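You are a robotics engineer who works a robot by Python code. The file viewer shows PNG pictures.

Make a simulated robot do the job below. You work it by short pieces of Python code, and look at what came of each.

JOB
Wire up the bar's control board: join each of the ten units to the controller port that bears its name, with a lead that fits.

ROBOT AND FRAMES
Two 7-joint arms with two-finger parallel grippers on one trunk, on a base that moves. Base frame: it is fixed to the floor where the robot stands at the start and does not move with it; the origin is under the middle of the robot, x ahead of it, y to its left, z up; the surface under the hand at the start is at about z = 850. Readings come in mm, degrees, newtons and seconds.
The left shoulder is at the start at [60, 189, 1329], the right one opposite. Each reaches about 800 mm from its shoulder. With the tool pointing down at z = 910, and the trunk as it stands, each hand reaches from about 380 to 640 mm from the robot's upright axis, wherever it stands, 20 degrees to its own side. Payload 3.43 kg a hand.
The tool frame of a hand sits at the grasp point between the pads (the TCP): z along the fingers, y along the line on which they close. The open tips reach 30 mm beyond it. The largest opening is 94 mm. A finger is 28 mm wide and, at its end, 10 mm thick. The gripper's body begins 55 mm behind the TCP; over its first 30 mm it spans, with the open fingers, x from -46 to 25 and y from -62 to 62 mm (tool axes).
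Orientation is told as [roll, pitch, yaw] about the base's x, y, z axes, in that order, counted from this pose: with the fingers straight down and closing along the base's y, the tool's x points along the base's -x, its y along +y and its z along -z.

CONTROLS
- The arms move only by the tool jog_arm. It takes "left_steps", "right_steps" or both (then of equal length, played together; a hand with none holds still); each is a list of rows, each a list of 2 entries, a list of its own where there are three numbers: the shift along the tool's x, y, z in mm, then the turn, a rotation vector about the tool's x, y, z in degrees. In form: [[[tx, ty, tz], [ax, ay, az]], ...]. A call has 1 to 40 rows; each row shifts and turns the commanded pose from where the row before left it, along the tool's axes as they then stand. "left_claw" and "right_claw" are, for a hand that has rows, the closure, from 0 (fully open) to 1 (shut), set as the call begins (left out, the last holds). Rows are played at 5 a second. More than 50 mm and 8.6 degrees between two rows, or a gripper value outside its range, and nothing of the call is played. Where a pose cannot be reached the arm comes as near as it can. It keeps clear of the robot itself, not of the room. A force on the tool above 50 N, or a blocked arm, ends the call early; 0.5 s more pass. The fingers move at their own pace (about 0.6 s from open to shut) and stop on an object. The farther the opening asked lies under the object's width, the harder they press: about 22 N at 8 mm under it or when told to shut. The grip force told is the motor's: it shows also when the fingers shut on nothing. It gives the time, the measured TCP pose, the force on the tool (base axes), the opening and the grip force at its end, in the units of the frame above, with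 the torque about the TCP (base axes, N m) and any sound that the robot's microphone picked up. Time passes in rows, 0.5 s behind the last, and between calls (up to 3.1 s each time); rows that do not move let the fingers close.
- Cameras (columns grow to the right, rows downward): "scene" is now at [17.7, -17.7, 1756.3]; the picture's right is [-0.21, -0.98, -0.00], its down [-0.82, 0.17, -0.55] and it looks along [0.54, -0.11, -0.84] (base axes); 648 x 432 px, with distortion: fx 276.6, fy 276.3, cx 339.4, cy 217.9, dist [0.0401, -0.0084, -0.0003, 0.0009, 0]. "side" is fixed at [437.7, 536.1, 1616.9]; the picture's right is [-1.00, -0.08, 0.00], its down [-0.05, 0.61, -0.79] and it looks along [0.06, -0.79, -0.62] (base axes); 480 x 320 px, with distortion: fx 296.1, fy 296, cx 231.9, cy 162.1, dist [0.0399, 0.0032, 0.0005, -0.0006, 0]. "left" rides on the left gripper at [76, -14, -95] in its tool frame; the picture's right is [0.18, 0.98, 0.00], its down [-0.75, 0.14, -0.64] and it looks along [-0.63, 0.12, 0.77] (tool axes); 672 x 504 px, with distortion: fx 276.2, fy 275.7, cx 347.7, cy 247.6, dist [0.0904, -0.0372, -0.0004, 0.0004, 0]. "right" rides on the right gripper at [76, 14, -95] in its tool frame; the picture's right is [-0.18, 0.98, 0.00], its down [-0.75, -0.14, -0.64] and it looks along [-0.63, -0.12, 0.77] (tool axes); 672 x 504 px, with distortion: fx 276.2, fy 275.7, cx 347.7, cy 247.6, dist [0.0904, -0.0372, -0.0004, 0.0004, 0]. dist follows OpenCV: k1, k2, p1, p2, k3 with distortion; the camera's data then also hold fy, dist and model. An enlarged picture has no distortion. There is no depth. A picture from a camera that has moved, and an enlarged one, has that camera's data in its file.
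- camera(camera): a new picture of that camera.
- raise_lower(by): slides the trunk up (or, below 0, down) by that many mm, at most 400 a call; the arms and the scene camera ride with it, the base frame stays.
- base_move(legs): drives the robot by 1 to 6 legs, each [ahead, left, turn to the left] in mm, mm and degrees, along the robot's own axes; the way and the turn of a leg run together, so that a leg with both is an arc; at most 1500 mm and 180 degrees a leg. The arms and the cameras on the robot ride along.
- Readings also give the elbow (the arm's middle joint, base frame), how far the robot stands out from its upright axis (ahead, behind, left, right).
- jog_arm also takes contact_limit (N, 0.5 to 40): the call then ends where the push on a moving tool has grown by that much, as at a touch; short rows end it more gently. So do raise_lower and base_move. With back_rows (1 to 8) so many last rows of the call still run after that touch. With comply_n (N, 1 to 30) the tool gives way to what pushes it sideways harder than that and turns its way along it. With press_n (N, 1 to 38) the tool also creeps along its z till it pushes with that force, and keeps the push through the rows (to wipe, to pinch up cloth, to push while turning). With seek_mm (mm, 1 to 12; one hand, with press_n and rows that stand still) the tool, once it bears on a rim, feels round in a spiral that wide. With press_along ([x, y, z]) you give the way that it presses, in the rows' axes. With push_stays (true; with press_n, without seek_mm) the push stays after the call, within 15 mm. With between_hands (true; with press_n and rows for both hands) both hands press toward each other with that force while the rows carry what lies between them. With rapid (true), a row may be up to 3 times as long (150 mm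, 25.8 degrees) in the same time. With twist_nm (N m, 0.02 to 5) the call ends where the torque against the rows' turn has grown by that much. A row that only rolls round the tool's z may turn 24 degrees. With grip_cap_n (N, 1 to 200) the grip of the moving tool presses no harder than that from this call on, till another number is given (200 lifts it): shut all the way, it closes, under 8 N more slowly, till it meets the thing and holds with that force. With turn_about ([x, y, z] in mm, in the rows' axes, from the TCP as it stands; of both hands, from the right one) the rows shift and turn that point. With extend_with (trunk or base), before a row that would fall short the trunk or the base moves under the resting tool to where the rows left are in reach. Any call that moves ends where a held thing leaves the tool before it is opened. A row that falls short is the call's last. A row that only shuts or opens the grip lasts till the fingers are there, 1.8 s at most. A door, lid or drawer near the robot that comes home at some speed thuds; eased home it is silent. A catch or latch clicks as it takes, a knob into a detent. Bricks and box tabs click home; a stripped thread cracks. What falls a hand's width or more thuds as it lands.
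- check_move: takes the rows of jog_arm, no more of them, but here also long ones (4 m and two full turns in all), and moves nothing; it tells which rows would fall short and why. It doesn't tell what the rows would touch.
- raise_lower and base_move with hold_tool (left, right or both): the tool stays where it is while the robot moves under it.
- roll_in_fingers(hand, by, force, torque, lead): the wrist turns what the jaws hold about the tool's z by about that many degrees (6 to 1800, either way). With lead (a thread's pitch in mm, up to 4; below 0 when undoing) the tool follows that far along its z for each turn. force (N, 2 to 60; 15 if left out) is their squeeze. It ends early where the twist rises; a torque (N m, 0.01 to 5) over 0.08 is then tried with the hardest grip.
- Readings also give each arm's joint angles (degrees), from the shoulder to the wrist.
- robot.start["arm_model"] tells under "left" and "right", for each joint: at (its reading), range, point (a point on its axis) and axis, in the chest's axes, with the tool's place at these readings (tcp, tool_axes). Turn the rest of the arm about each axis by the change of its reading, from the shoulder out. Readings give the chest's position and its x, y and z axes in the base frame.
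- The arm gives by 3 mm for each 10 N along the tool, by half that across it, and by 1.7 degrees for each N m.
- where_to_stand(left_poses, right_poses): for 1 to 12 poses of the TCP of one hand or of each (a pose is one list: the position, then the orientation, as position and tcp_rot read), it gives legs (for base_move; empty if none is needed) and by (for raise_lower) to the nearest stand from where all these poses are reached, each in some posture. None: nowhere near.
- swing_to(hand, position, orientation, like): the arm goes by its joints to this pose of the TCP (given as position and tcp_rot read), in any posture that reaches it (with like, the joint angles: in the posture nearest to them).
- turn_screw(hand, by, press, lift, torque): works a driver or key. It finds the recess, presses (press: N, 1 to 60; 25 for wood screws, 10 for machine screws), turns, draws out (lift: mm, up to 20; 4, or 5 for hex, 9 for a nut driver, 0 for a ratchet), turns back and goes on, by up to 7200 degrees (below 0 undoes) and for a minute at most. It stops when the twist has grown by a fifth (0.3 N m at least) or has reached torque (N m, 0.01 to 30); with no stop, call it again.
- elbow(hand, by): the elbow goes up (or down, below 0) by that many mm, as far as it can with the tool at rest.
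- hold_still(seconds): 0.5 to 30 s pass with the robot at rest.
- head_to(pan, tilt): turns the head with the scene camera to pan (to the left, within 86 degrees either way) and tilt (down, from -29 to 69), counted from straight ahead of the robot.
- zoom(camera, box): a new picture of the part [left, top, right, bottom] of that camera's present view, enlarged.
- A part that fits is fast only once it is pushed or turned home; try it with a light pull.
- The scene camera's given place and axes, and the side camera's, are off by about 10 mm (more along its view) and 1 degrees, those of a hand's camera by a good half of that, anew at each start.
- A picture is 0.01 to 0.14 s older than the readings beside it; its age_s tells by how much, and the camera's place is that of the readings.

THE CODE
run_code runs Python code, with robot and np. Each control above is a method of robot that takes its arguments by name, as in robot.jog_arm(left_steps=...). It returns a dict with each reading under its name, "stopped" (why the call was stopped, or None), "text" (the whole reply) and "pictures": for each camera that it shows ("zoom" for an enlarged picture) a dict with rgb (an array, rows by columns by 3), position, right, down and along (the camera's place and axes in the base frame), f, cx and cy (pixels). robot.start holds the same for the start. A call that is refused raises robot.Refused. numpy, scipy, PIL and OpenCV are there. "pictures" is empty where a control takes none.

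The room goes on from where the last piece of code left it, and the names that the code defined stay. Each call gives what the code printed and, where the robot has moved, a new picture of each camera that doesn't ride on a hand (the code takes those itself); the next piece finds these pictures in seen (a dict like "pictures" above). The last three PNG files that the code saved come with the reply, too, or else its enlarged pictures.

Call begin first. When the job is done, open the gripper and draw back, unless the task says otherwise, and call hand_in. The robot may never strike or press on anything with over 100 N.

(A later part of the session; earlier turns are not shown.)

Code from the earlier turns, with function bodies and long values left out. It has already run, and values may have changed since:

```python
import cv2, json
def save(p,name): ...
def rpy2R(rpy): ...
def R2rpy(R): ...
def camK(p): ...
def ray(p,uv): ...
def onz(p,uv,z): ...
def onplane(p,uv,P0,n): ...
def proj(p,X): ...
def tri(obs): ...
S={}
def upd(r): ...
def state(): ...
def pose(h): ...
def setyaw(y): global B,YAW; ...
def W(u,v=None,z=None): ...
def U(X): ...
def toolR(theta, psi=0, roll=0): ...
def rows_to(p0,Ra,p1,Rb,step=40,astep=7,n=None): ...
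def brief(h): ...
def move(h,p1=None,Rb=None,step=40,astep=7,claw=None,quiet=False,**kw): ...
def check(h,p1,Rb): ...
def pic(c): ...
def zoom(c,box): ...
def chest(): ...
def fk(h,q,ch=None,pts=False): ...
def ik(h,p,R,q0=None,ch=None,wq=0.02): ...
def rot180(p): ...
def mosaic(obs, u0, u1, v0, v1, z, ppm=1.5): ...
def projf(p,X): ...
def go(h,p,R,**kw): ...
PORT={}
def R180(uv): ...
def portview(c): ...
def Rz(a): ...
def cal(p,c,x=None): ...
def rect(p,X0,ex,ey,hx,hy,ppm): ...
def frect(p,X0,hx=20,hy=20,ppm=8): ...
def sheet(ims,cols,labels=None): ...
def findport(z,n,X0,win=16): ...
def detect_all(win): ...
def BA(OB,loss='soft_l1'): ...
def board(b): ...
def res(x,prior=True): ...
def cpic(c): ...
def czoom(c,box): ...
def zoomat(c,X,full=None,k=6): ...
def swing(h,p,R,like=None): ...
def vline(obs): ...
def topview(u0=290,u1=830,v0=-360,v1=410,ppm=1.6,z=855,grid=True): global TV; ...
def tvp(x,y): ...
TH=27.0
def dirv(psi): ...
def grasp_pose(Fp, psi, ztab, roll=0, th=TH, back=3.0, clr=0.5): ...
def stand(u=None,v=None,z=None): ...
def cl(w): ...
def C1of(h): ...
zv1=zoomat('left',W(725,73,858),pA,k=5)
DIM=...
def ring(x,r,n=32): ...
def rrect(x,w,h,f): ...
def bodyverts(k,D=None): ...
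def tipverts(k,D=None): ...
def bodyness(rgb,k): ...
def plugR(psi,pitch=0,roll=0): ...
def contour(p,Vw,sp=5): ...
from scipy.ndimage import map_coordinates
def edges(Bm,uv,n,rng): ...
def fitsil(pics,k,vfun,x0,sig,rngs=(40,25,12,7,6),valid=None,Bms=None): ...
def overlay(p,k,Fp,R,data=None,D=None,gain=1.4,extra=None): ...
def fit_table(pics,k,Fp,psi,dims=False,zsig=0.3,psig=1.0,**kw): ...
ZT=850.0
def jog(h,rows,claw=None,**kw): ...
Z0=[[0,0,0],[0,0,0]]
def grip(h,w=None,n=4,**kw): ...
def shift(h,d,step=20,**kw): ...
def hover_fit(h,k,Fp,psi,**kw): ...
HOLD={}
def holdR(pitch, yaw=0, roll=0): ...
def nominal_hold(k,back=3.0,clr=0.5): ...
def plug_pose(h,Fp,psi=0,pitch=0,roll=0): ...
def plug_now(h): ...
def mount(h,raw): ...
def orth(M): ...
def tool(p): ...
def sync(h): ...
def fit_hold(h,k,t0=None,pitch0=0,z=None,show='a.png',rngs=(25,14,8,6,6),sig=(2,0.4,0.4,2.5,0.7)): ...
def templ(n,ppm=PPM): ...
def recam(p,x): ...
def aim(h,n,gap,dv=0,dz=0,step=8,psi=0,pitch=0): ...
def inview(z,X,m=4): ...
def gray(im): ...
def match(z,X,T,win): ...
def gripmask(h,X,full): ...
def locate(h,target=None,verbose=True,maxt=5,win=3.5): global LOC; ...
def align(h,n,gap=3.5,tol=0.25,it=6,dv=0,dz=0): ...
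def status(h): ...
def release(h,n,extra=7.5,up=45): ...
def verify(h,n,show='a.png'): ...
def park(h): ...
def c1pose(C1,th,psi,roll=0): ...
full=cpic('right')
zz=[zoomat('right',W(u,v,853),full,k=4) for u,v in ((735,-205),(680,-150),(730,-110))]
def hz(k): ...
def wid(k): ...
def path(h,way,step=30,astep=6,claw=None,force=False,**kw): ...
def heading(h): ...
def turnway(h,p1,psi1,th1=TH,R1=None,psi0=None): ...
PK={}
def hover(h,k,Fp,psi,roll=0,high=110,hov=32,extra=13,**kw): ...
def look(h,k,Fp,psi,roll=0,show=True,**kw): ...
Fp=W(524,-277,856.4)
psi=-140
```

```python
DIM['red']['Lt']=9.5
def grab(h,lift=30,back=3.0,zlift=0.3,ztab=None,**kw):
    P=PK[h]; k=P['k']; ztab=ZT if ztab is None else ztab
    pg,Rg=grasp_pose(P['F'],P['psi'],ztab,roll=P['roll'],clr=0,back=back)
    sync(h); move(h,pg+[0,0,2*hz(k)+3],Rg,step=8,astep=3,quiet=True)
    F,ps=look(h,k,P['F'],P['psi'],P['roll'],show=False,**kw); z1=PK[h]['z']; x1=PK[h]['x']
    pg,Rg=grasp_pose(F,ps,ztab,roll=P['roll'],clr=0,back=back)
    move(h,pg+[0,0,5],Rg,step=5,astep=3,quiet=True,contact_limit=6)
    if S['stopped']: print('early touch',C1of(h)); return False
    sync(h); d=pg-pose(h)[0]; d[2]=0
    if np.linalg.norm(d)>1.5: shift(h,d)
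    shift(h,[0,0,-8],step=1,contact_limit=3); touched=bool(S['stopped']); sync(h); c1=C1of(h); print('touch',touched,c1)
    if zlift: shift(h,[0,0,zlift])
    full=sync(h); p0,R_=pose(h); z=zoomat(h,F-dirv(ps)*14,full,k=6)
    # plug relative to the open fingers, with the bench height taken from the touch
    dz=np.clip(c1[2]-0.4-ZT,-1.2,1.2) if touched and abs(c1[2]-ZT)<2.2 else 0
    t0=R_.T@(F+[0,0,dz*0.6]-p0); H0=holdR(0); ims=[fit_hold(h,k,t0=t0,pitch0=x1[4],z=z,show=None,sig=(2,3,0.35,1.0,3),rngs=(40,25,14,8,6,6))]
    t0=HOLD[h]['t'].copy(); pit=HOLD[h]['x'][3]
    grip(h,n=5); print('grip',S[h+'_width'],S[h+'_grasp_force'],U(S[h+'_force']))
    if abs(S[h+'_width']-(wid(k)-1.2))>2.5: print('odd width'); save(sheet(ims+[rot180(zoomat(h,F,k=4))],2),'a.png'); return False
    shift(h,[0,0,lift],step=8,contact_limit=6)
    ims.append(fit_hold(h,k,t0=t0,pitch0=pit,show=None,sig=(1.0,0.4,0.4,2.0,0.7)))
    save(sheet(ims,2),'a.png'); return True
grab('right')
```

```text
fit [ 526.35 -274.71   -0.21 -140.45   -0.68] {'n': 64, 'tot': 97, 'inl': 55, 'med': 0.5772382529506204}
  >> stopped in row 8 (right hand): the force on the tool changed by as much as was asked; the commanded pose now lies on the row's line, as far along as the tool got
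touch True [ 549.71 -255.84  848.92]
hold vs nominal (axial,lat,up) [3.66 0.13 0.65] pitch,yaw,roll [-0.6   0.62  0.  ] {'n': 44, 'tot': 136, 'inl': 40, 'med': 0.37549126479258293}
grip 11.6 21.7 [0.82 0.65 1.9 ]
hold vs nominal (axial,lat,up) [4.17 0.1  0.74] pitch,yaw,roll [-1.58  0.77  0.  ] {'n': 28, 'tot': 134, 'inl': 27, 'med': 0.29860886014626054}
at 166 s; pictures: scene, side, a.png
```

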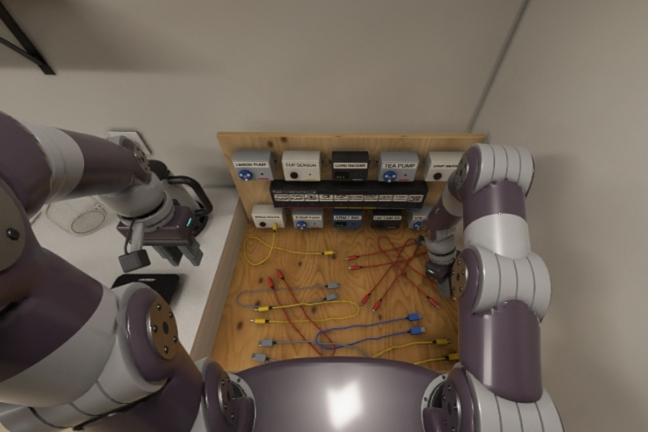

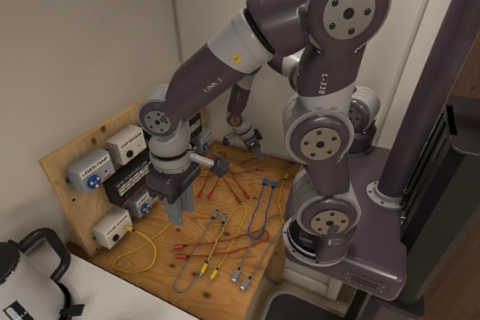

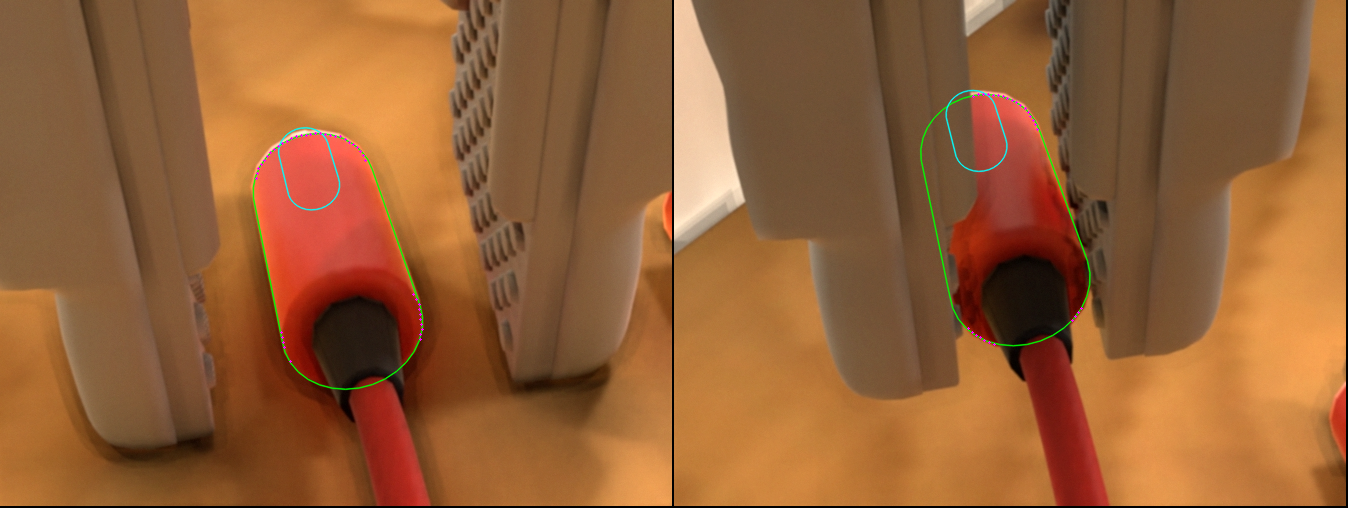

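```python
def carry(h,pts,step=25,lim=5,**kw):
    way=[]
    for (u,v,z,ps) in pts: way.append(plug_pose(h,W(u,v,z),ps))
    return path(h,way,step=step,contact_limit=lim,**kw)
carry('right',[(560,-260,925,-110),(610,-250,935,-70),(660,-245,930,-30),(700,-250,915,0)])
save(rot180(cpic('right')),'a.png')
```

```text
right uvz=[ 665.04 -249.81  942.3 ] rpy=[ -0.1 -28.7 -22.7] F=[ 0.52 -0.22 -0.5 ] w=11.6 g=21.8 q=[ 18.  48.  13. 110. -25. -20.   8.] stop=None
at 173 s; pictures: scene, side, a.png
```

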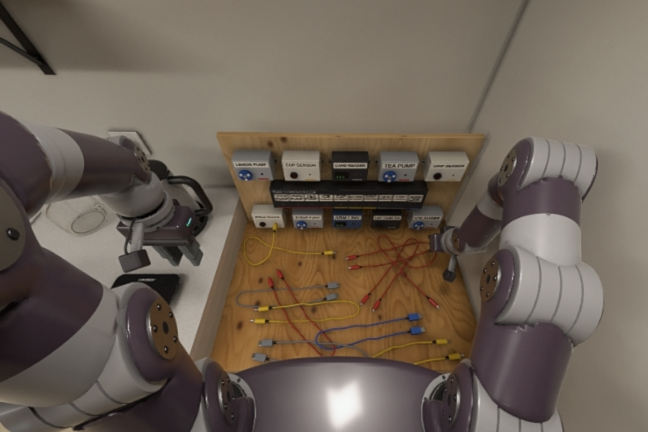

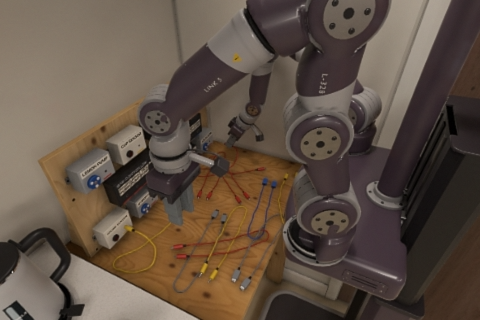

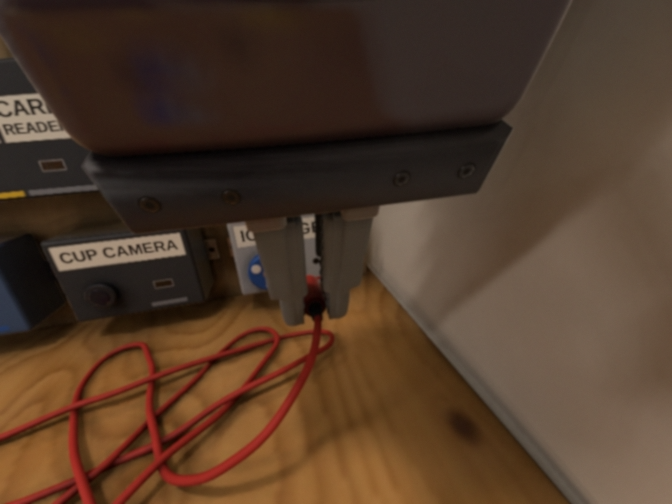

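```python
def align(h,n,gap=3.0,tol=0.45,it=6,dv=0,dz=0,verbose=False):
    err=locate(h,n,verbose=verbose)
    for i in range(it):
        d=np.array([-gap,dv,dz])-err
        if LOC['n']<3: print('few features'); return None
        if np.hypot(d[1],d[2])<tol and abs(d[0])<1.5 and np.abs(LOC['ang']).max()<1.0: break
        if np.abs(LOC['ang']).max()>0.7 or np.linalg.norm(d)>4: aim(h,n,gap,dv,dz,step=4)
        else:
            if abs(d[0])<0.9: d[0]=0
            d*=0.75 if np.linalg.norm(d)<1.6 else 1
            p0,R=pose(h); jog(h,[[(R.T@W(d)).tolist(),[0,0,0]],Z0])
        err=locate(h,n,verbose=verbose)
    print('aligned',i,'n',LOC['n'],'sd',LOC['sd'],err,LOC['ang']); return err
def approach(h,n):
    D=DIM[HOLD[h]['k']]
    if not path(h,[plug_pose(h,PORT[n]+W(-D['Lt']-18,0,0))],step=15,contact_limit=5): return None
    jog(h,[Z0]); locate(h,n)
    if LOC['n']<3: return None
    aim(h,n,4.5); return align(h,n)
def start_in(h,n,err,depth=5,lim=5):
    shift(h,W(-err[0]+depth,0,0),step=1,contact_limit=lim); F=U(S[h+'_force']); st=bool(S['stopped']); err=locate(h,n,verbose=False); print('start',err,'F',F,'stopped',st,'n',LOC['n']); return err
def home(h,n,err,fmax=15):
    Lt=DIM[HOLD[h]['k']]['Lt']; snap=False
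    for i in range(9):
        d=float(np.clip((Lt-err[0])*0.7,1.5,4)); F=U(S[h+'_force'])
        r=shift(h,W(d,np.clip(F[1]*0.08,-.4,.4),np.clip(F[2]*0.1,-.4,.4)),step=1,contact_limit=12); F=U(S[h+'_force']); snap|=('snap' in r['text'] or 'click' in r['text'])
        e0=err; err=locate(h,n,verbose=False); print('  push',err,'F',F,'ang',LOC['ang'],'snap',snap)
        if snap and (F[0]<-11 or err[0]>Lt+1.2): break
        if F[0]<-fmax-5 or S['stopped']: break
    return snap,err
err=approach('right','uICE')
if err is not None: err=start_in('right','uICE',err)
save(rot180(zoomat('right',plug_now('right')[0],k=3)),'a.png')
```

```text
right uvz=[ 722.3  -265.39  920.5 ] rpy=[ -0.1 -28.7 -22.8] F=[-0.3   0.74  0.1 ] w=11.6 g=22.5 q=[ 18.  59.   5.  98. -40. -12.  24.] stop=None
loc 29/29/37 rms 0.09 corr [ 0.01 -0.06  0.09] [0.44 1.63 0.07] sd [0.25 0.08 0.09] | tip-port [-16.11   0.3   -1.58] ypr [-0.14  0.02  0.06]
aligned 5 n 32 sd [0.24 0.07 0.08] [-2.7   0.35  0.32] [ 0.3  -0.05  0.09]
start [ 2.15  0.26 -0.19] F [-4.1  -0.24  0.1 ] stopped False n 31
at 183 s; pictures: scene, side, a.png
```

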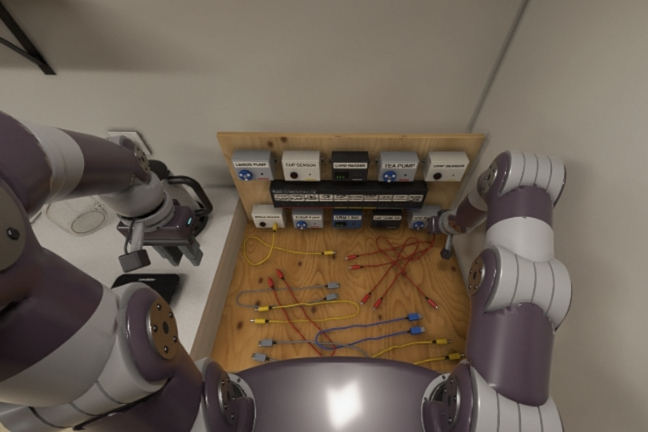

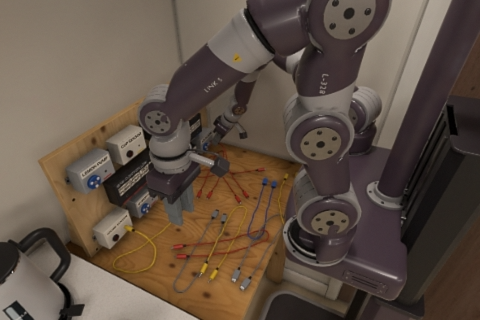

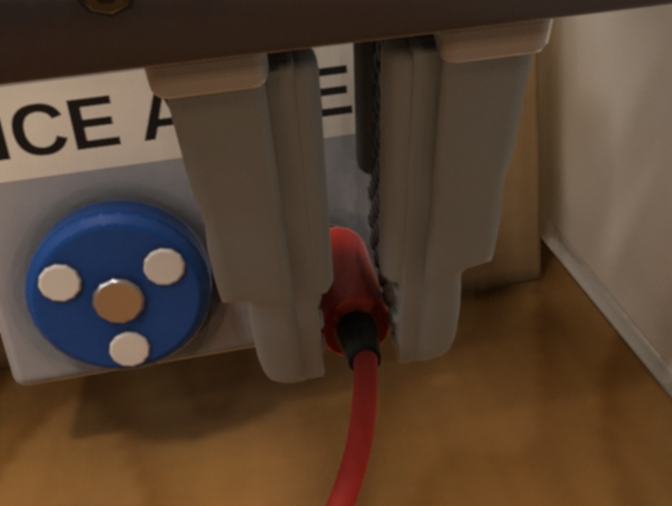

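```python
shift('right',W(3,0,0),step=1,contact_limit=6); status('right'); err=locate('right','uICE')
if err[0]>3.6:
    snap,err=home('right','uICE',err)
save(rot180(zoomat('right',plug_now('right')[0],k=4)),'a.png')
```

```text
F [-6.93  0.36  1.  ] T [-0.01  0.15  0.  ] w 11.6 stop False
loc 30/30/37 rms 0.09 corr [ 0.05 -0.02 -0.02] [0.26 0.31 0.47] sd [0.26 0.08 0.09] | tip-port [ 3.73  0.31 -0.23] ypr [ 0.24 -0.25  0.11]
  push [ 5.55  0.4  -1.16] F [-10.42  -0.07   0.  ] ang [ 0.39 -0.72  0.16] snap False
  >> heard: snap
  push [ 9.42  0.4  -1.  ] F [-10.7   0.9   1.2] ang [ 0.39 -0.47  0.11] snap True
  push [ 9.37  0.42 -1.  ] F [-11.53   0.56   0.8 ] ang [ 0.21 -0.73  0.06] snap True
at 187 s; pictures: scene, side, a.png
```

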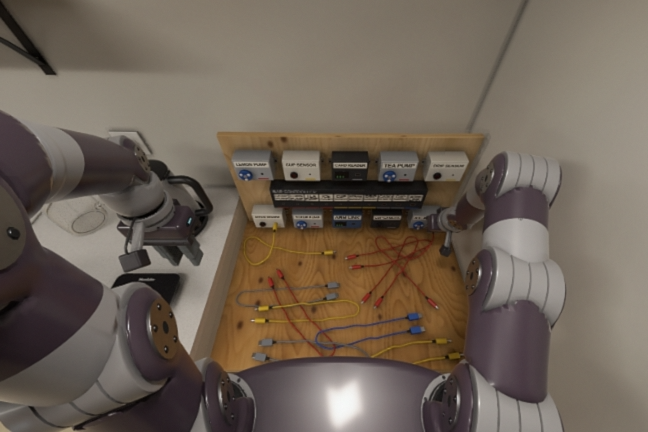

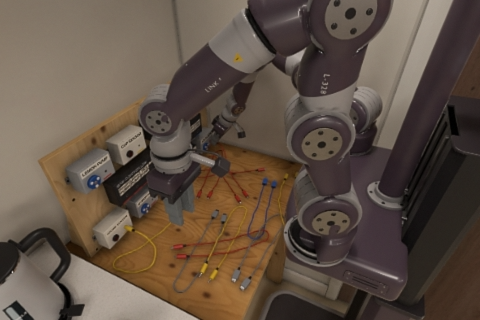

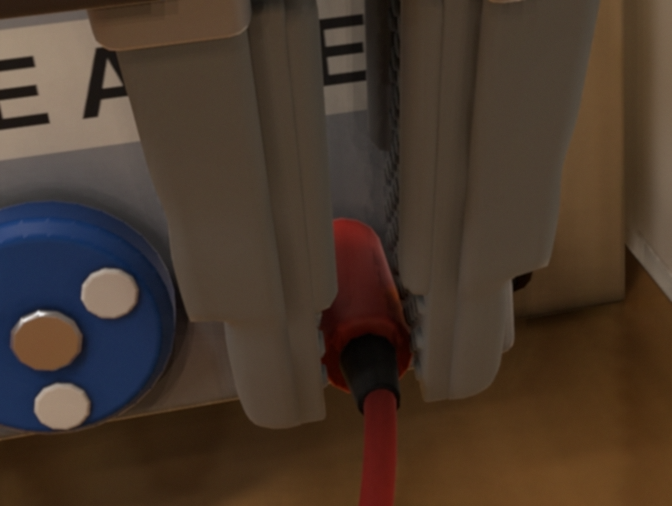

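```python
release('right','uICE'); grip('right',34); verify('right','uICE')
path('right',[(W(600,-200,1060),toolR(15))]); park('right')
M=topview(); save(M,'b.png')
```

```text
F [-9.02  0.49  0.7 ] T [ 0.01  0.28 -0.02] w 11.6 stop False
   F [ 0.17  0.93 -1.  ] T [ 0.01 -0.03 -0.03] w 18.8 stop False
seat uICE [-0.2   0.09  0.25 -0.25  1.77] {'n': 93, 'tot': 113, 'inl': 93, 'med': 0.23524513445535336}
right uvz=[ 599.54 -200.91 1059.3 ] rpy=[ -0.3 -15.3 -21.9] F=[0.02 0.22 0.  ] w=33.9 g=0.0 q=[  11.   35.  -13.  135. -161.   -8.  150.] stop=None
right uvz=[ 482.94 -203.64 1200.4 ] rpy=[ -0.1   0.1 -21.8] F=[-0.65  0.28  0.4 ] w=33.9 g=0.1 q=[ 14.   9. -21. 140.  -0.  52. -14.] stop=None
at 199 s; pictures: scene, side, a.png, b.png
```

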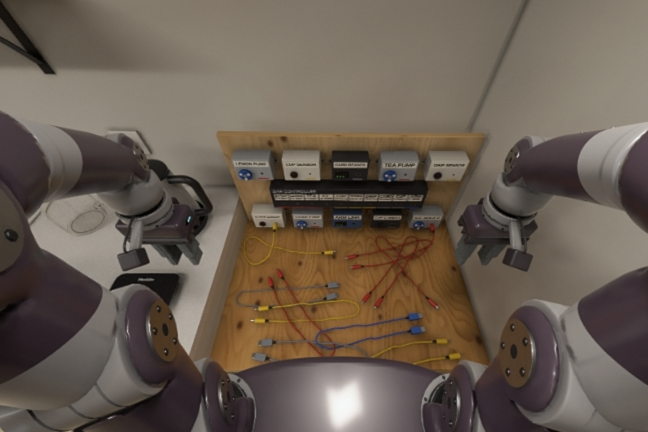

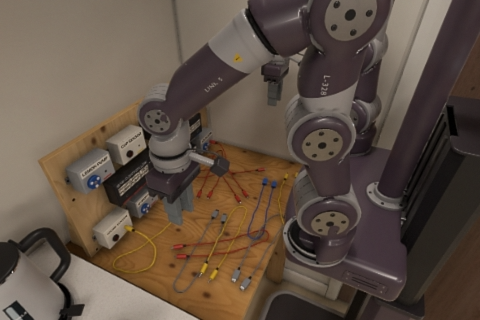

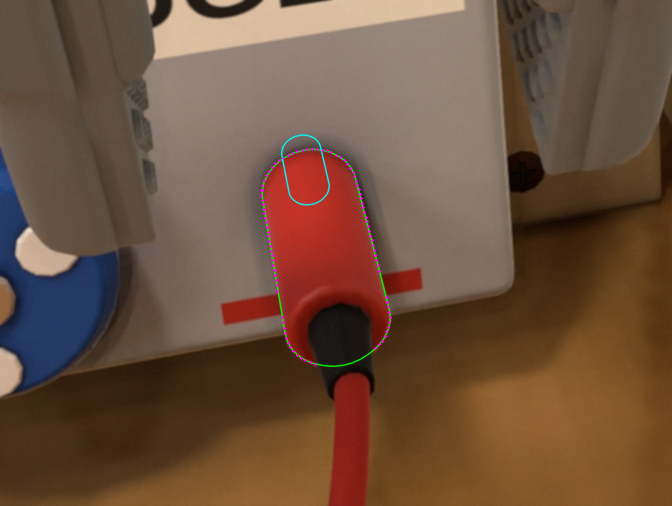

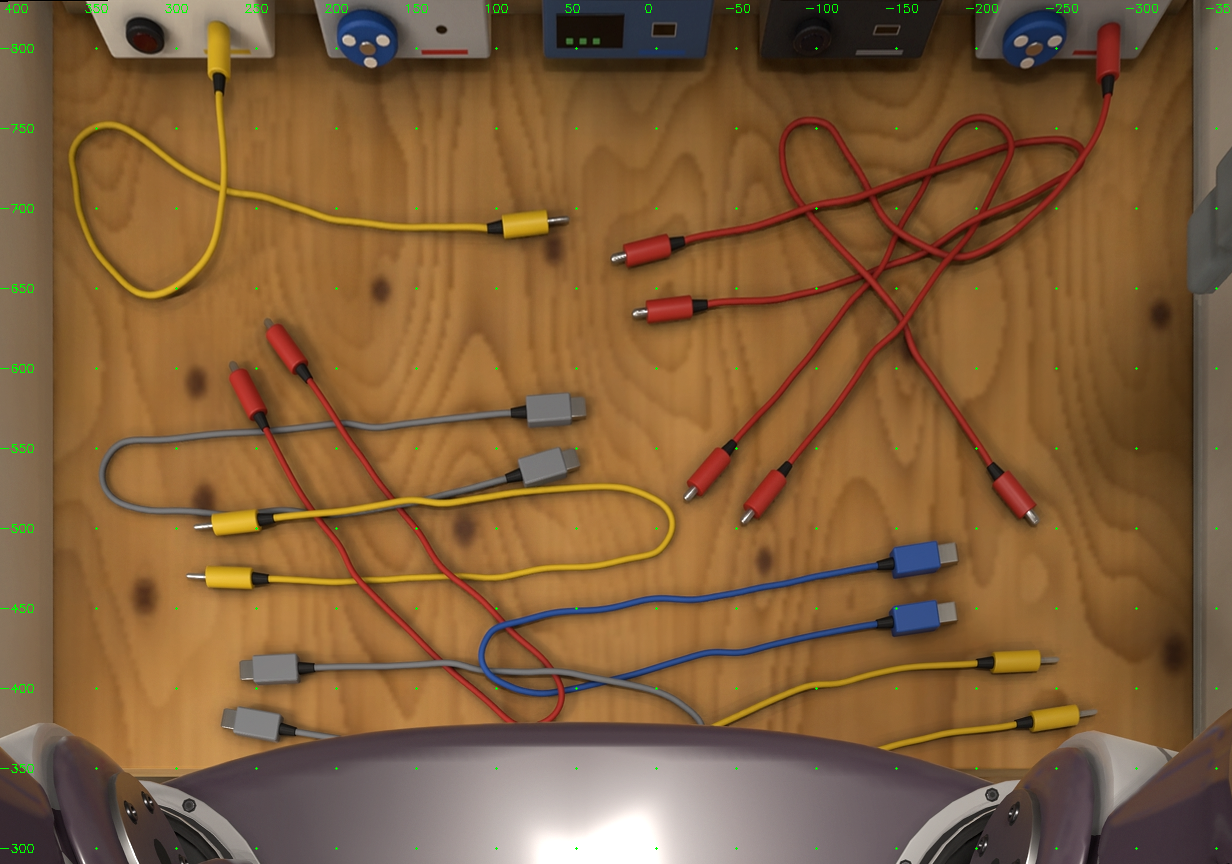

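```python
def tvplug(front,rear):
    a,b=tvp(*front),tvp(*rear); d=U(a-b); return a,np.degrees(np.arctan2(d[1],d[0]))
Fp,psi=tvplug((626,255),(670,246)); print(U(Fp),psi)
hover('right','red',Fp,psi)
```

```text
[670.63  18.75 855.  ] 101.56013079421771
right uvz=[676.02 -11.12 912.2 ] rpy=[  0.  -27.1  79.9] F=[-0.22  0.56  0.7 ] w=25.6 g=0.0 q=[  -4.   71.   -7.   89.   45.   40. -135.] stop=None
fit [669.85  19.45  -0.1  104.03   0.17] {'n': 63, 'tot': 95, 'inl': 53, 'med': 0.47654060130858905}
at 204 s; pictures: scene, side, a.png
```

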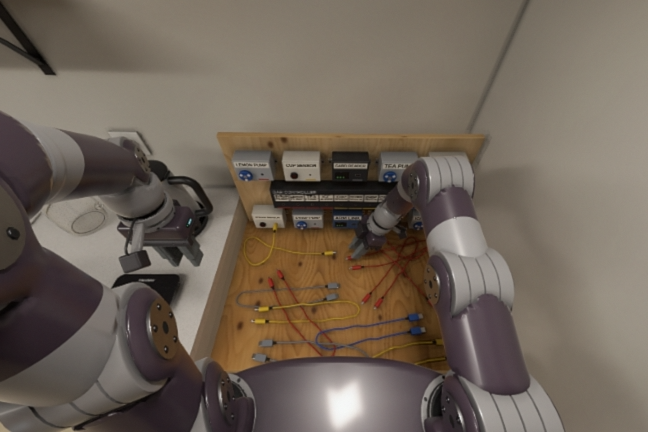

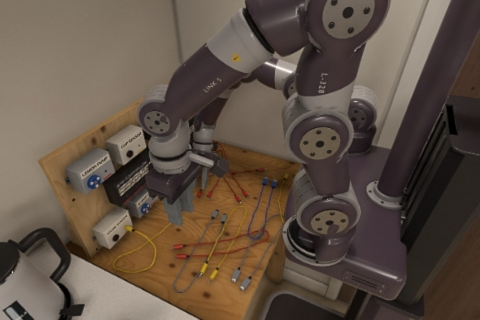

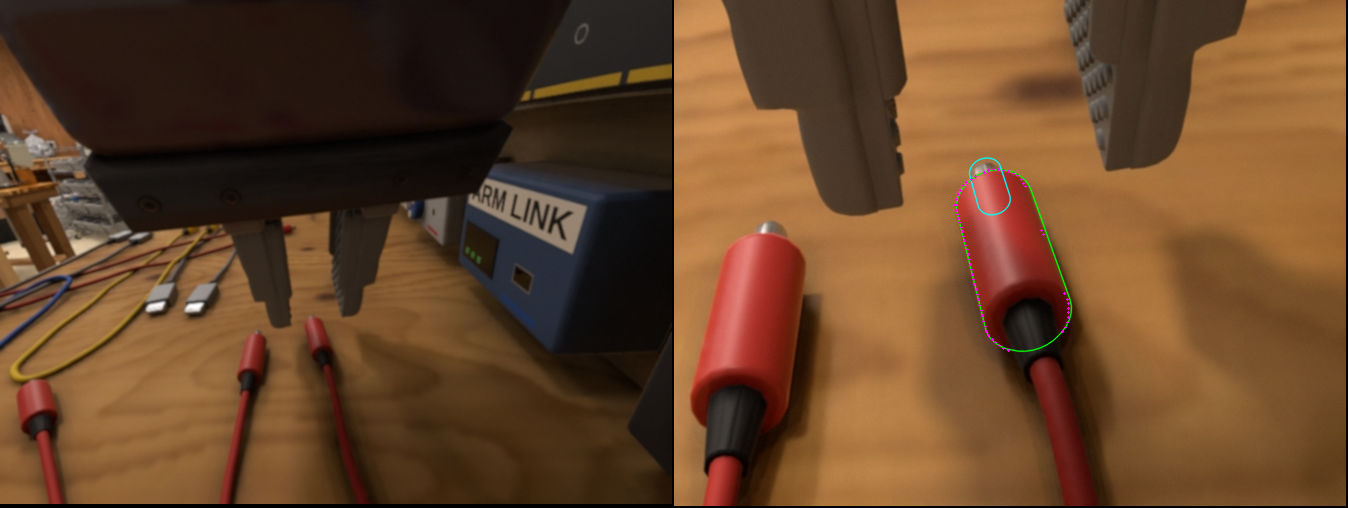

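```python
def bodyness(rgb,k):
    im=cv2.GaussianBlur(rgb.astype(np.float32),(0,0),0.8)+1; r,g,b=im[...,0],im[...,1],im[...,2]
    sg=lambda x:1/(1+np.exp(-np.clip(x,-30,30)))
    if k=='yel': m=sg(((g-b)/(r-b+4)-0.57)/0.04)*sg(((r-b)/r-0.47)/0.05)*sg((r-25)/4)
    if k=='red': m=sg((0.29-(g-b)/(np.abs(r-b)+2))/0.04)*sg(((r-g)/r-0.24)/0.04)*sg((r-18)/3)
    if k=='blu': m=sg(((b-r)/(b+r)-0.05)/0.04)*sg((b-18)/3)
    if k=='gry': m=sg((0.33-(r-b)/r)/0.04)*sg((r-30)/3)
    return np.dstack([m,im])
def edges(Bm,uv,n,rng):
    t=np.arange(-rng-4,rng+4.01,0.5); P=uv[:,None]+t[None,:,None]*n[:,None]
    val=np.stack([map_coordinates(Bm[...,c],[P[...,1],P[...,0]],order=1,mode='constant',cval=np.nan) for c in range(4)],-1)
    res=np.full(len(uv),np.nan)
    for i in range(len(uv)):
        v=val[i,:,0]; j=np.where((v[:-1]>0.5)&(v[1:]<=0.5))[0]
        j=[k for k in j if k>=9 and k+10<len(v) and v[k-8:k-3].mean()>0.65 and v[k+4:k+9].mean()<0.4]
        if j:
            k=min(j,key=lambda k:abs(t[k])); c=val[i,k-6:k+9,1:]; g=np.linalg.norm(c[2:]-c[:-2],axis=1)
            if not np.isfinite(g).all(): continue
            m=int(np.argmax(g)); w=g[max(0,m-2):m+3]**2; res[i]=(t[k-5:k+8][max(0,m-2):m+3]*w).sum()/w.sum()
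    return res
F,ps,ims,x_=fit_table([PK['right']['z']],'red',PK['right']['F'],PK['right']['psi'],dims=True); save(ims[0],'b.png')
F,ps,ims,x_=fit_table([zv1],'yel',W(723,60,856),-89,dims=True)
grab('right',back=1.5)
```

```text
fit [669.62  19.28   0.   104.39  -0.14   6.37  28.77] {'n': 85, 'tot': 95, 'inl': 81, 'med': 0.4180438470266037}
fit [722.94  60.2   -0.   -89.28   0.01   6.4   28.53] {'n': 106, 'tot': 123, 'inl': 106, 'med': 0.13498276658399475}
fit [671.3   19.95  -0.06 104.4   -0.07] {'n': 87, 'tot': 98, 'inl': 84, 'med': 0.46772964877164713}
  >> stopped in row 8 (right hand): the force on the tool changed by as much as was asked; the commanded pose now lies on the row's line, as far along as the tool got
touch True [677.21  -5.52 848.55]
hold vs nominal (axial,lat,up) [-1.09  0.32  1.05] pitch,yaw,roll [-0.14 -0.04  0.  ] {'n': 125, 'tot': 142, 'inl': 118, 'med': 0.42640981131050815}
grip 12.0 22.5 [-0.24  0.33 -0.5 ]
hold vs nominal (axial,lat,up) [-1.32 -0.17  0.97] pitch,yaw,roll [-0.55  0.13  0.  ] {'n': 34, 'tot': 142, 'inl': 33, 'med': 0.4436218136118941}
at 212 s; pictures: scene, side, b.png, a.png
```

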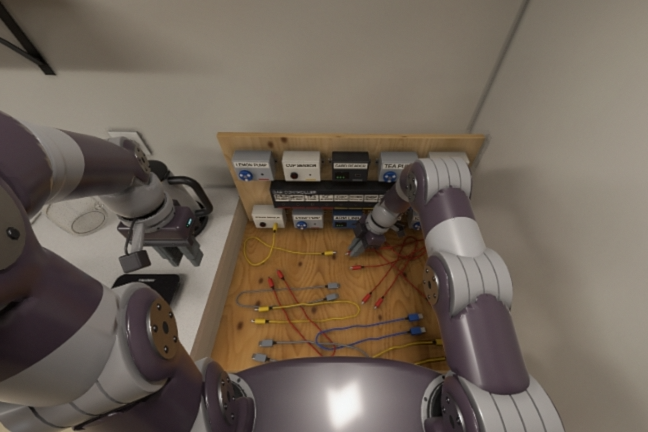

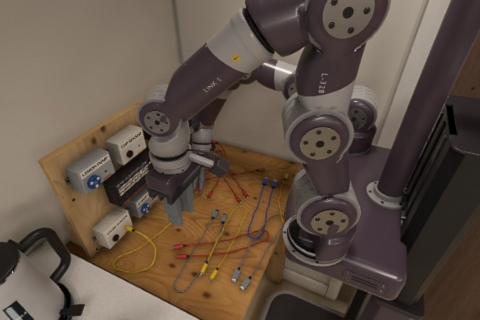

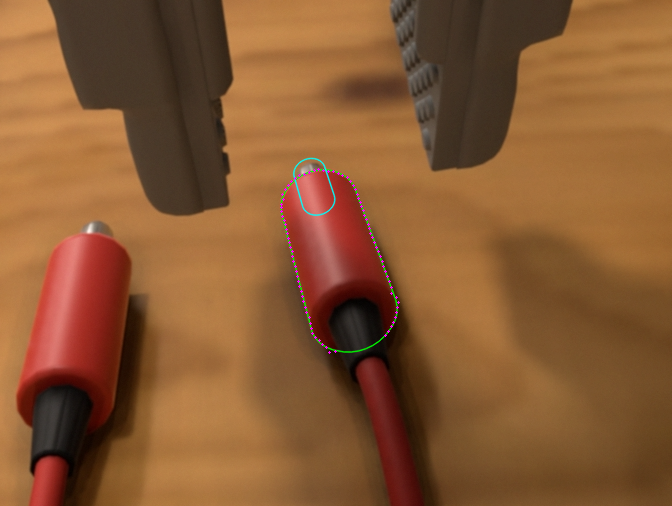

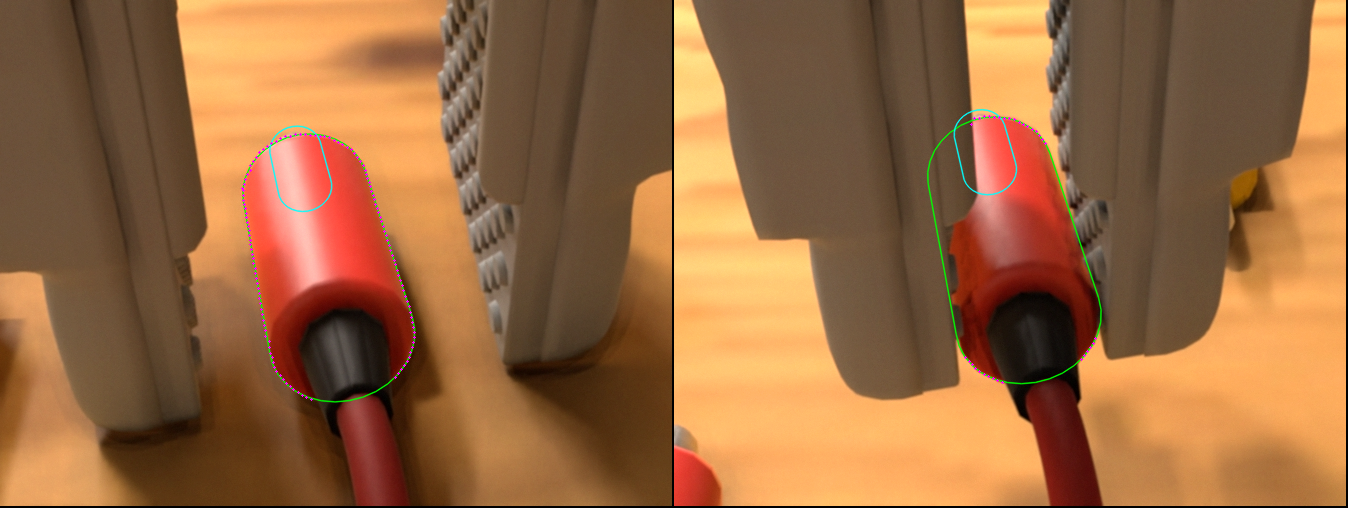

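```python
def plug_in(h,n,err=None):
    if err is None: err=approach(h,n)
    if err is None: return False
    err=start_in(h,n,err)
    if err[0]<3.4:
        shift(h,W(3,0,0),step=1,contact_limit=6); e0=err; err=locate(h,n,verbose=False); print('more',err,U(S[h+'_force']))
        if err[0]<3.2: print('NOT IN'); save(rot180(zoomat(h,plug_now(h)[0],k=4)),'a.png'); return False
    snap,err=home(h,n,err)
    if not snap: print('NO SNAP'); save(rot180(zoomat(h,plug_now(h)[0],k=4)),'a.png'); return False
    k=HOLD[h]['k']; release(h,n); grip(h,wid(k)+20,n=2); verify(h,n); return True
ok=carry('right',[(675,70,905,75),(690,110,910,35),(715,128,905,0)])
save(rot180(cpic('right')),'b.png')
if ok: plug_in('right','uSYRUP')
```

```text
right uvz=[687.8 129.8 928.9] rpy=[ -0.4 -27.5 -21.4] F=[-0.3  -0.87 -0.7 ] w=12.0 g=21.9 q=[ -36.   35.   73.   26.  144.  -28. -114.] stop=None
right uvz=[724.92 128.79 922.5 ] rpy=[  0.1 -27.8 -21.9] F=[-0.24 -0.2  -1.1 ] w=12.0 g=22.4 q=[ -34.   45.   62.   24.  147.  -28. -119.] stop=None
loc 112/112/130 rms 0.08 corr [-0.03 -0.03  0.02] [ 0.97 -0.43  0.11] sd [0.04 0.03 0.02] | tip-port [-19.17  -0.74  -0.13] ypr [-0.1   0.12  0.12]
aligned 5 n 93 sd [0.04 0.03 0.02] [-2.81  0.04 -0.65] [-0.1   0.13  0.12]
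  >> stopped in row 8 (right hand): the force on the tool changed by as much as was asked; the commanded pose now lies on the row's line, as far along as the tool got
start [ 2.23  0.31 -0.25] F [ 0.91  0.69 -0.9 ] stopped True n 87
  >> stopped in row 4 (right hand): the force on the tool changed by as much as was asked; the commanded pose now lies on the row's line, as far along as the tool got
more [ 2.73  0.25 -0.25] [-0.17  2.84  0.4 ]
NOT IN
at 231 s; pictures: scene, side, b.png, a.png
```

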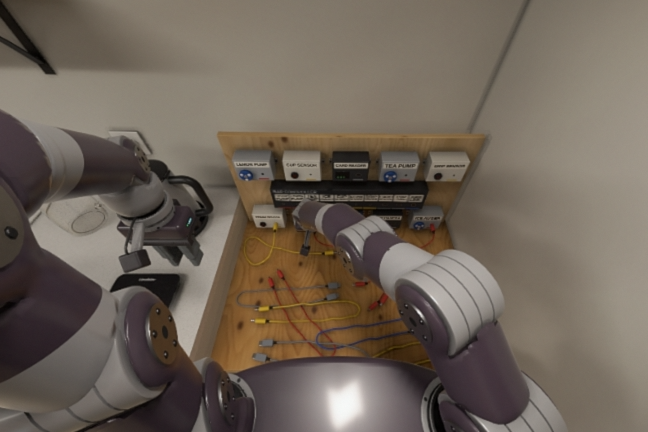

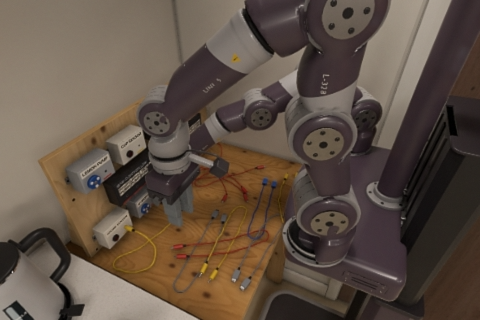

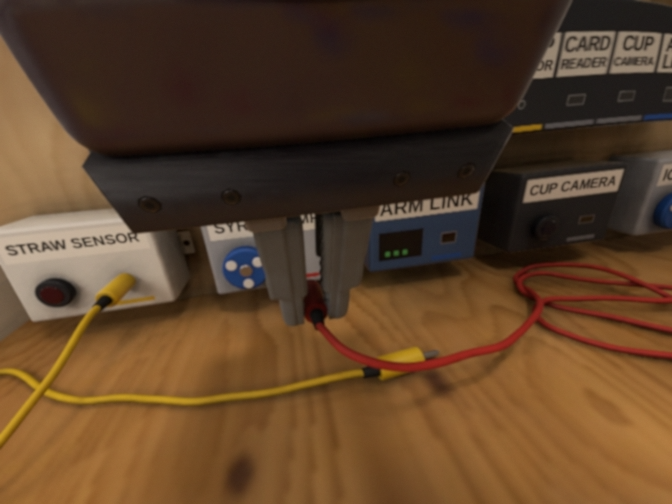

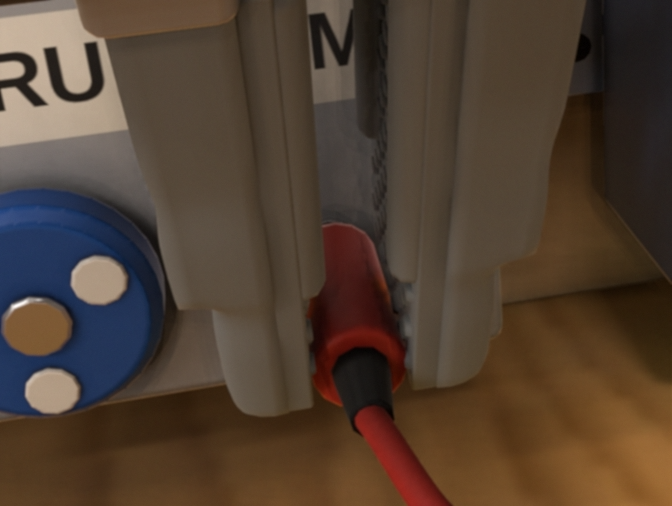

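```python
err=locate('right','uSYRUP'); snap,err=home('right','uSYRUP',err)
def finish(h,n):
    k=HOLD[h]['k']; release(h,n); grip(h,wid(k)+20,n=2); verify(h,n)
if snap: finish('right','uSYRUP')
```

```text
loc 81/81/90 rms 0.08 corr [ 0.08 -0.01  0.01] [ 0.65 -0.31  1.24] sd [0.04 0.03 0.02] | tip-port [ 2.73  0.25 -0.25] ypr [ 0.39 -0.27  0.23]
  push [ 3.74  0.18 -0.25] F [-8.45  3.63  1.3 ] ang [ 0.14 -0.54  0.14] snap False
  >> heard: snap
  push [ 7.56  0.11 -0.16] F [-9.04  2.96  1.3 ] ang [ 0.14 -0.59  0.15] snap True
  push [ 8.35  0.13 -0.13] F [-8.74  3.29  1.8 ] ang [ 0.13 -0.58  0.14] snap True
  push [ 8.41  0.11 -0.14] F [-11.55   1.96   1.7 ] ang [ 0.   -0.73  0.01] snap True
   F [-8.15  1.81  2.2 ] T [0.03 0.19 0.04] w 12.0 stop False
   F [ 0.93 -0.71 -0.1 ] T [-0.05  0.04 -0.03] w 19.7 stop False
seat uSYRUP [-0.25  0.04  0.35  0.08  2.17] {'n': 96, 'tot': 117, 'inl': 92, 'med': 0.43064874688711974}
at 241 s; pictures: scene, side, a.png
```

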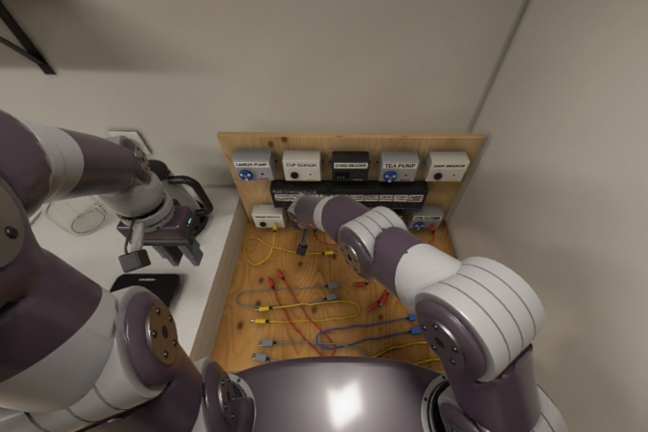

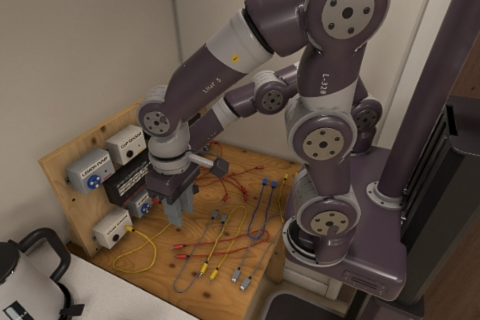

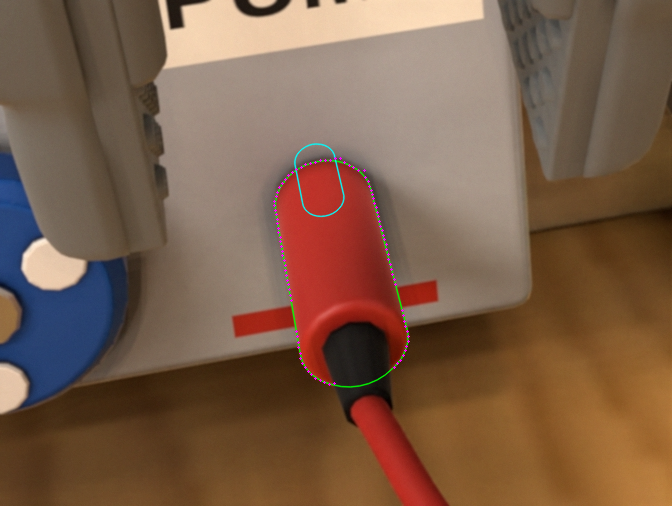

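```python
def park(h):
    c=U(np.array(S['chest position']))
    if h=='left':
        swing(h,W(c[0]+310,c[1]+290,c[2]-30),toolR(0),[20,-10,20,118,0,52,-20])
    else:
        if abs(S['right_joint angles'][4])>50 or abs(S['right_joint angles'][6])>100:
            if U(pose(h)[0])[1]<-100: path(h,[(W(c[0]+400,-80,c[2]-110),pose(h)[1])])
            swing(h,W(c[0]+380,-70,c[2]-70),toolR(0),[-10,10,0,125,0,45,10])
        path(h,[(W(c[0]+310,-215,c[2]-30),toolR(0))],step=45,astep=8)
path('right',[(W(640,20,1060),toolR(20))]); park('right')
M=topview(); save(M,'b.png')
```

```text
right uvz=[ 641.65   19.95 1060.1 ] rpy=[  0.4 -20.2 -21.8] F=[ 0.71 -0.15 -0.7 ] w=33.0 g=0.1 q=[ -25.   -4.   74.   63.  164.  -30. -143.] stop=None
right uvz=[ 551.64  -68.53 1156.7 ] rpy=[ -0.1  -0.1 -21.9] F=[-0.72 -0.07 -0.4 ] w=33.0 g=0.1 q=[-12.   9.  10. 115.  -0.  46.  12.] stop=None
right uvz=[ 483.62 -216.4  1200.6 ] rpy=[  0.4   0.  -21.6] F=[ 0.28 -0.43 -0.5 ] w=33.0 g=0.0 q=[ 18.  -5.   9. 125.   0.  52. -18.] stop=None
at 248 s; pictures: scene, side, b.png
```

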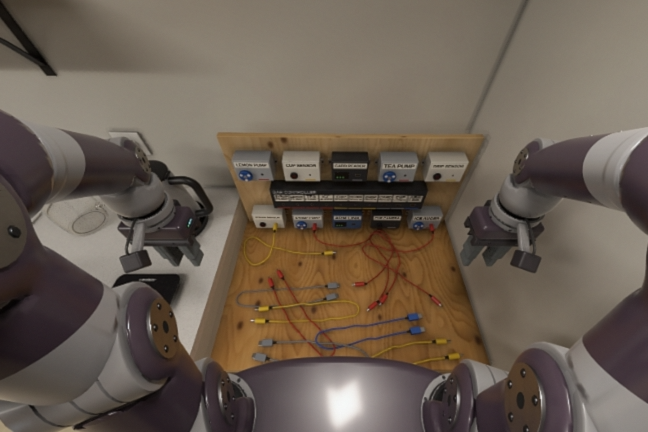

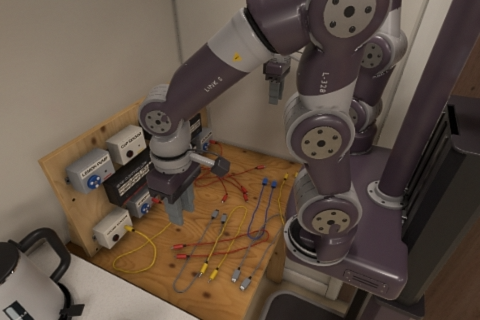

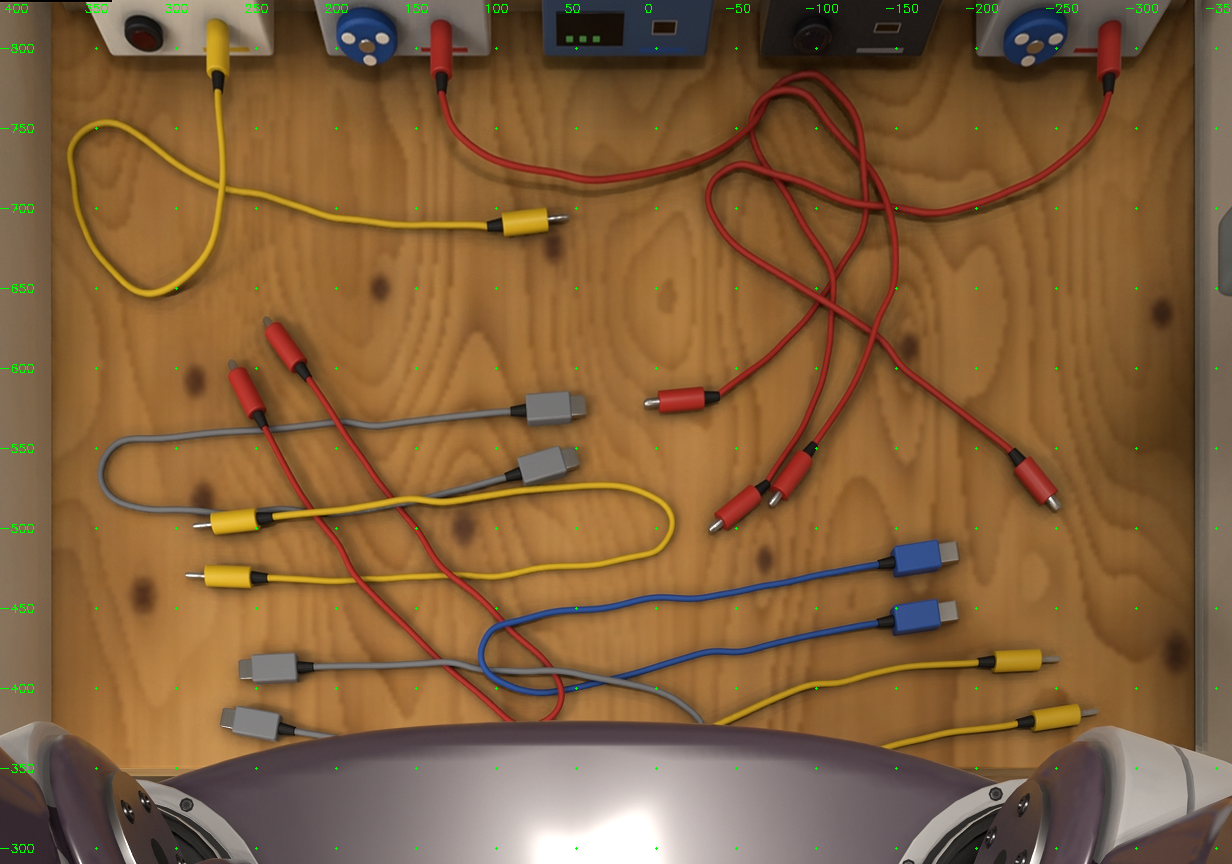

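```python
def start_in(h,n,err,depth=6,lim=10):
    shift(h,W(-err[0]+depth,0,0),step=1,contact_limit=lim); F=U(S[h+'_force']); st=bool(S['stopped']); err=locate(h,n,verbose=False); print('start',err,'F',F,'stopped',st,'n',LOC['n']); return err
def plug_in(h,n,err=None):
    if err is None: err=approach(h,n)
    if err is None: return False
    err=start_in(h,n,err)
    if err[0]<2.2:
        print('NOT IN'); save(rot180(zoomat(h,plug_now(h)[0],k=4)),'a.png'); return False
    snap,err=home(h,n,err)
    if not snap: print('NO SNAP'); save(rot180(zoomat(h,plug_now(h)[0],k=4)),'a.png'); return False
    finish(h,n); return True
Fp,psi=tvplug((659,403),(704,398)); print(U(Fp),psi)
if hover('right','red',Fp,psi) is not None:
    import shutil; shutil.copy('a.png','b.png'); grab('right',back=3)
```

```text
[578.13  -1.88 855.  ] 96.34019174591
right uvz=[578.51 -31.75 912.5 ] rpy=[  0.2 -26.5  74.5] F=[0.06 0.67 0.  ] w=25.7 g=0.1 q=[  -2.   35.   48.   82.   59.   31. -150.] stop=None
fit [578.26  -3.1   -0.06  95.62  -0.19] {'n': 85, 'tot': 95, 'inl': 80, 'med': 0.42062342174134143}
fit [578.39  -2.94  -0.17  95.6   -0.33] {'n': 84, 'tot': 95, 'inl': 77, 'med': 0.5160017004930281}
  >> stopped in row 8 (right hand): the force on the tool changed by as much as was asked; the commanded pose now lies on the row's line, as far along as the tool got
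touch True [580.76 -29.34 848.95]
hold vs nominal (axial,lat,up) [ 0.27 -0.11  0.82] pitch,yaw,roll [ 0.41  0.11 -0.  ] {'n': 125, 'tot': 141, 'inl': 114, 'med': 0.5149434873774593}
grip 11.4 21.9 [-0.11 -0.26 -0.5 ]
hold vs nominal (axial,lat,up) [ 0.01 -0.15  0.75] pitch,yaw,roll [0.34 0.26 0.  ] {'n': 28, 'tot': 141, 'inl': 25, 'med': 0.4240481625700564}
at 260 s; pictures: scene, side, b.png, a.png
```

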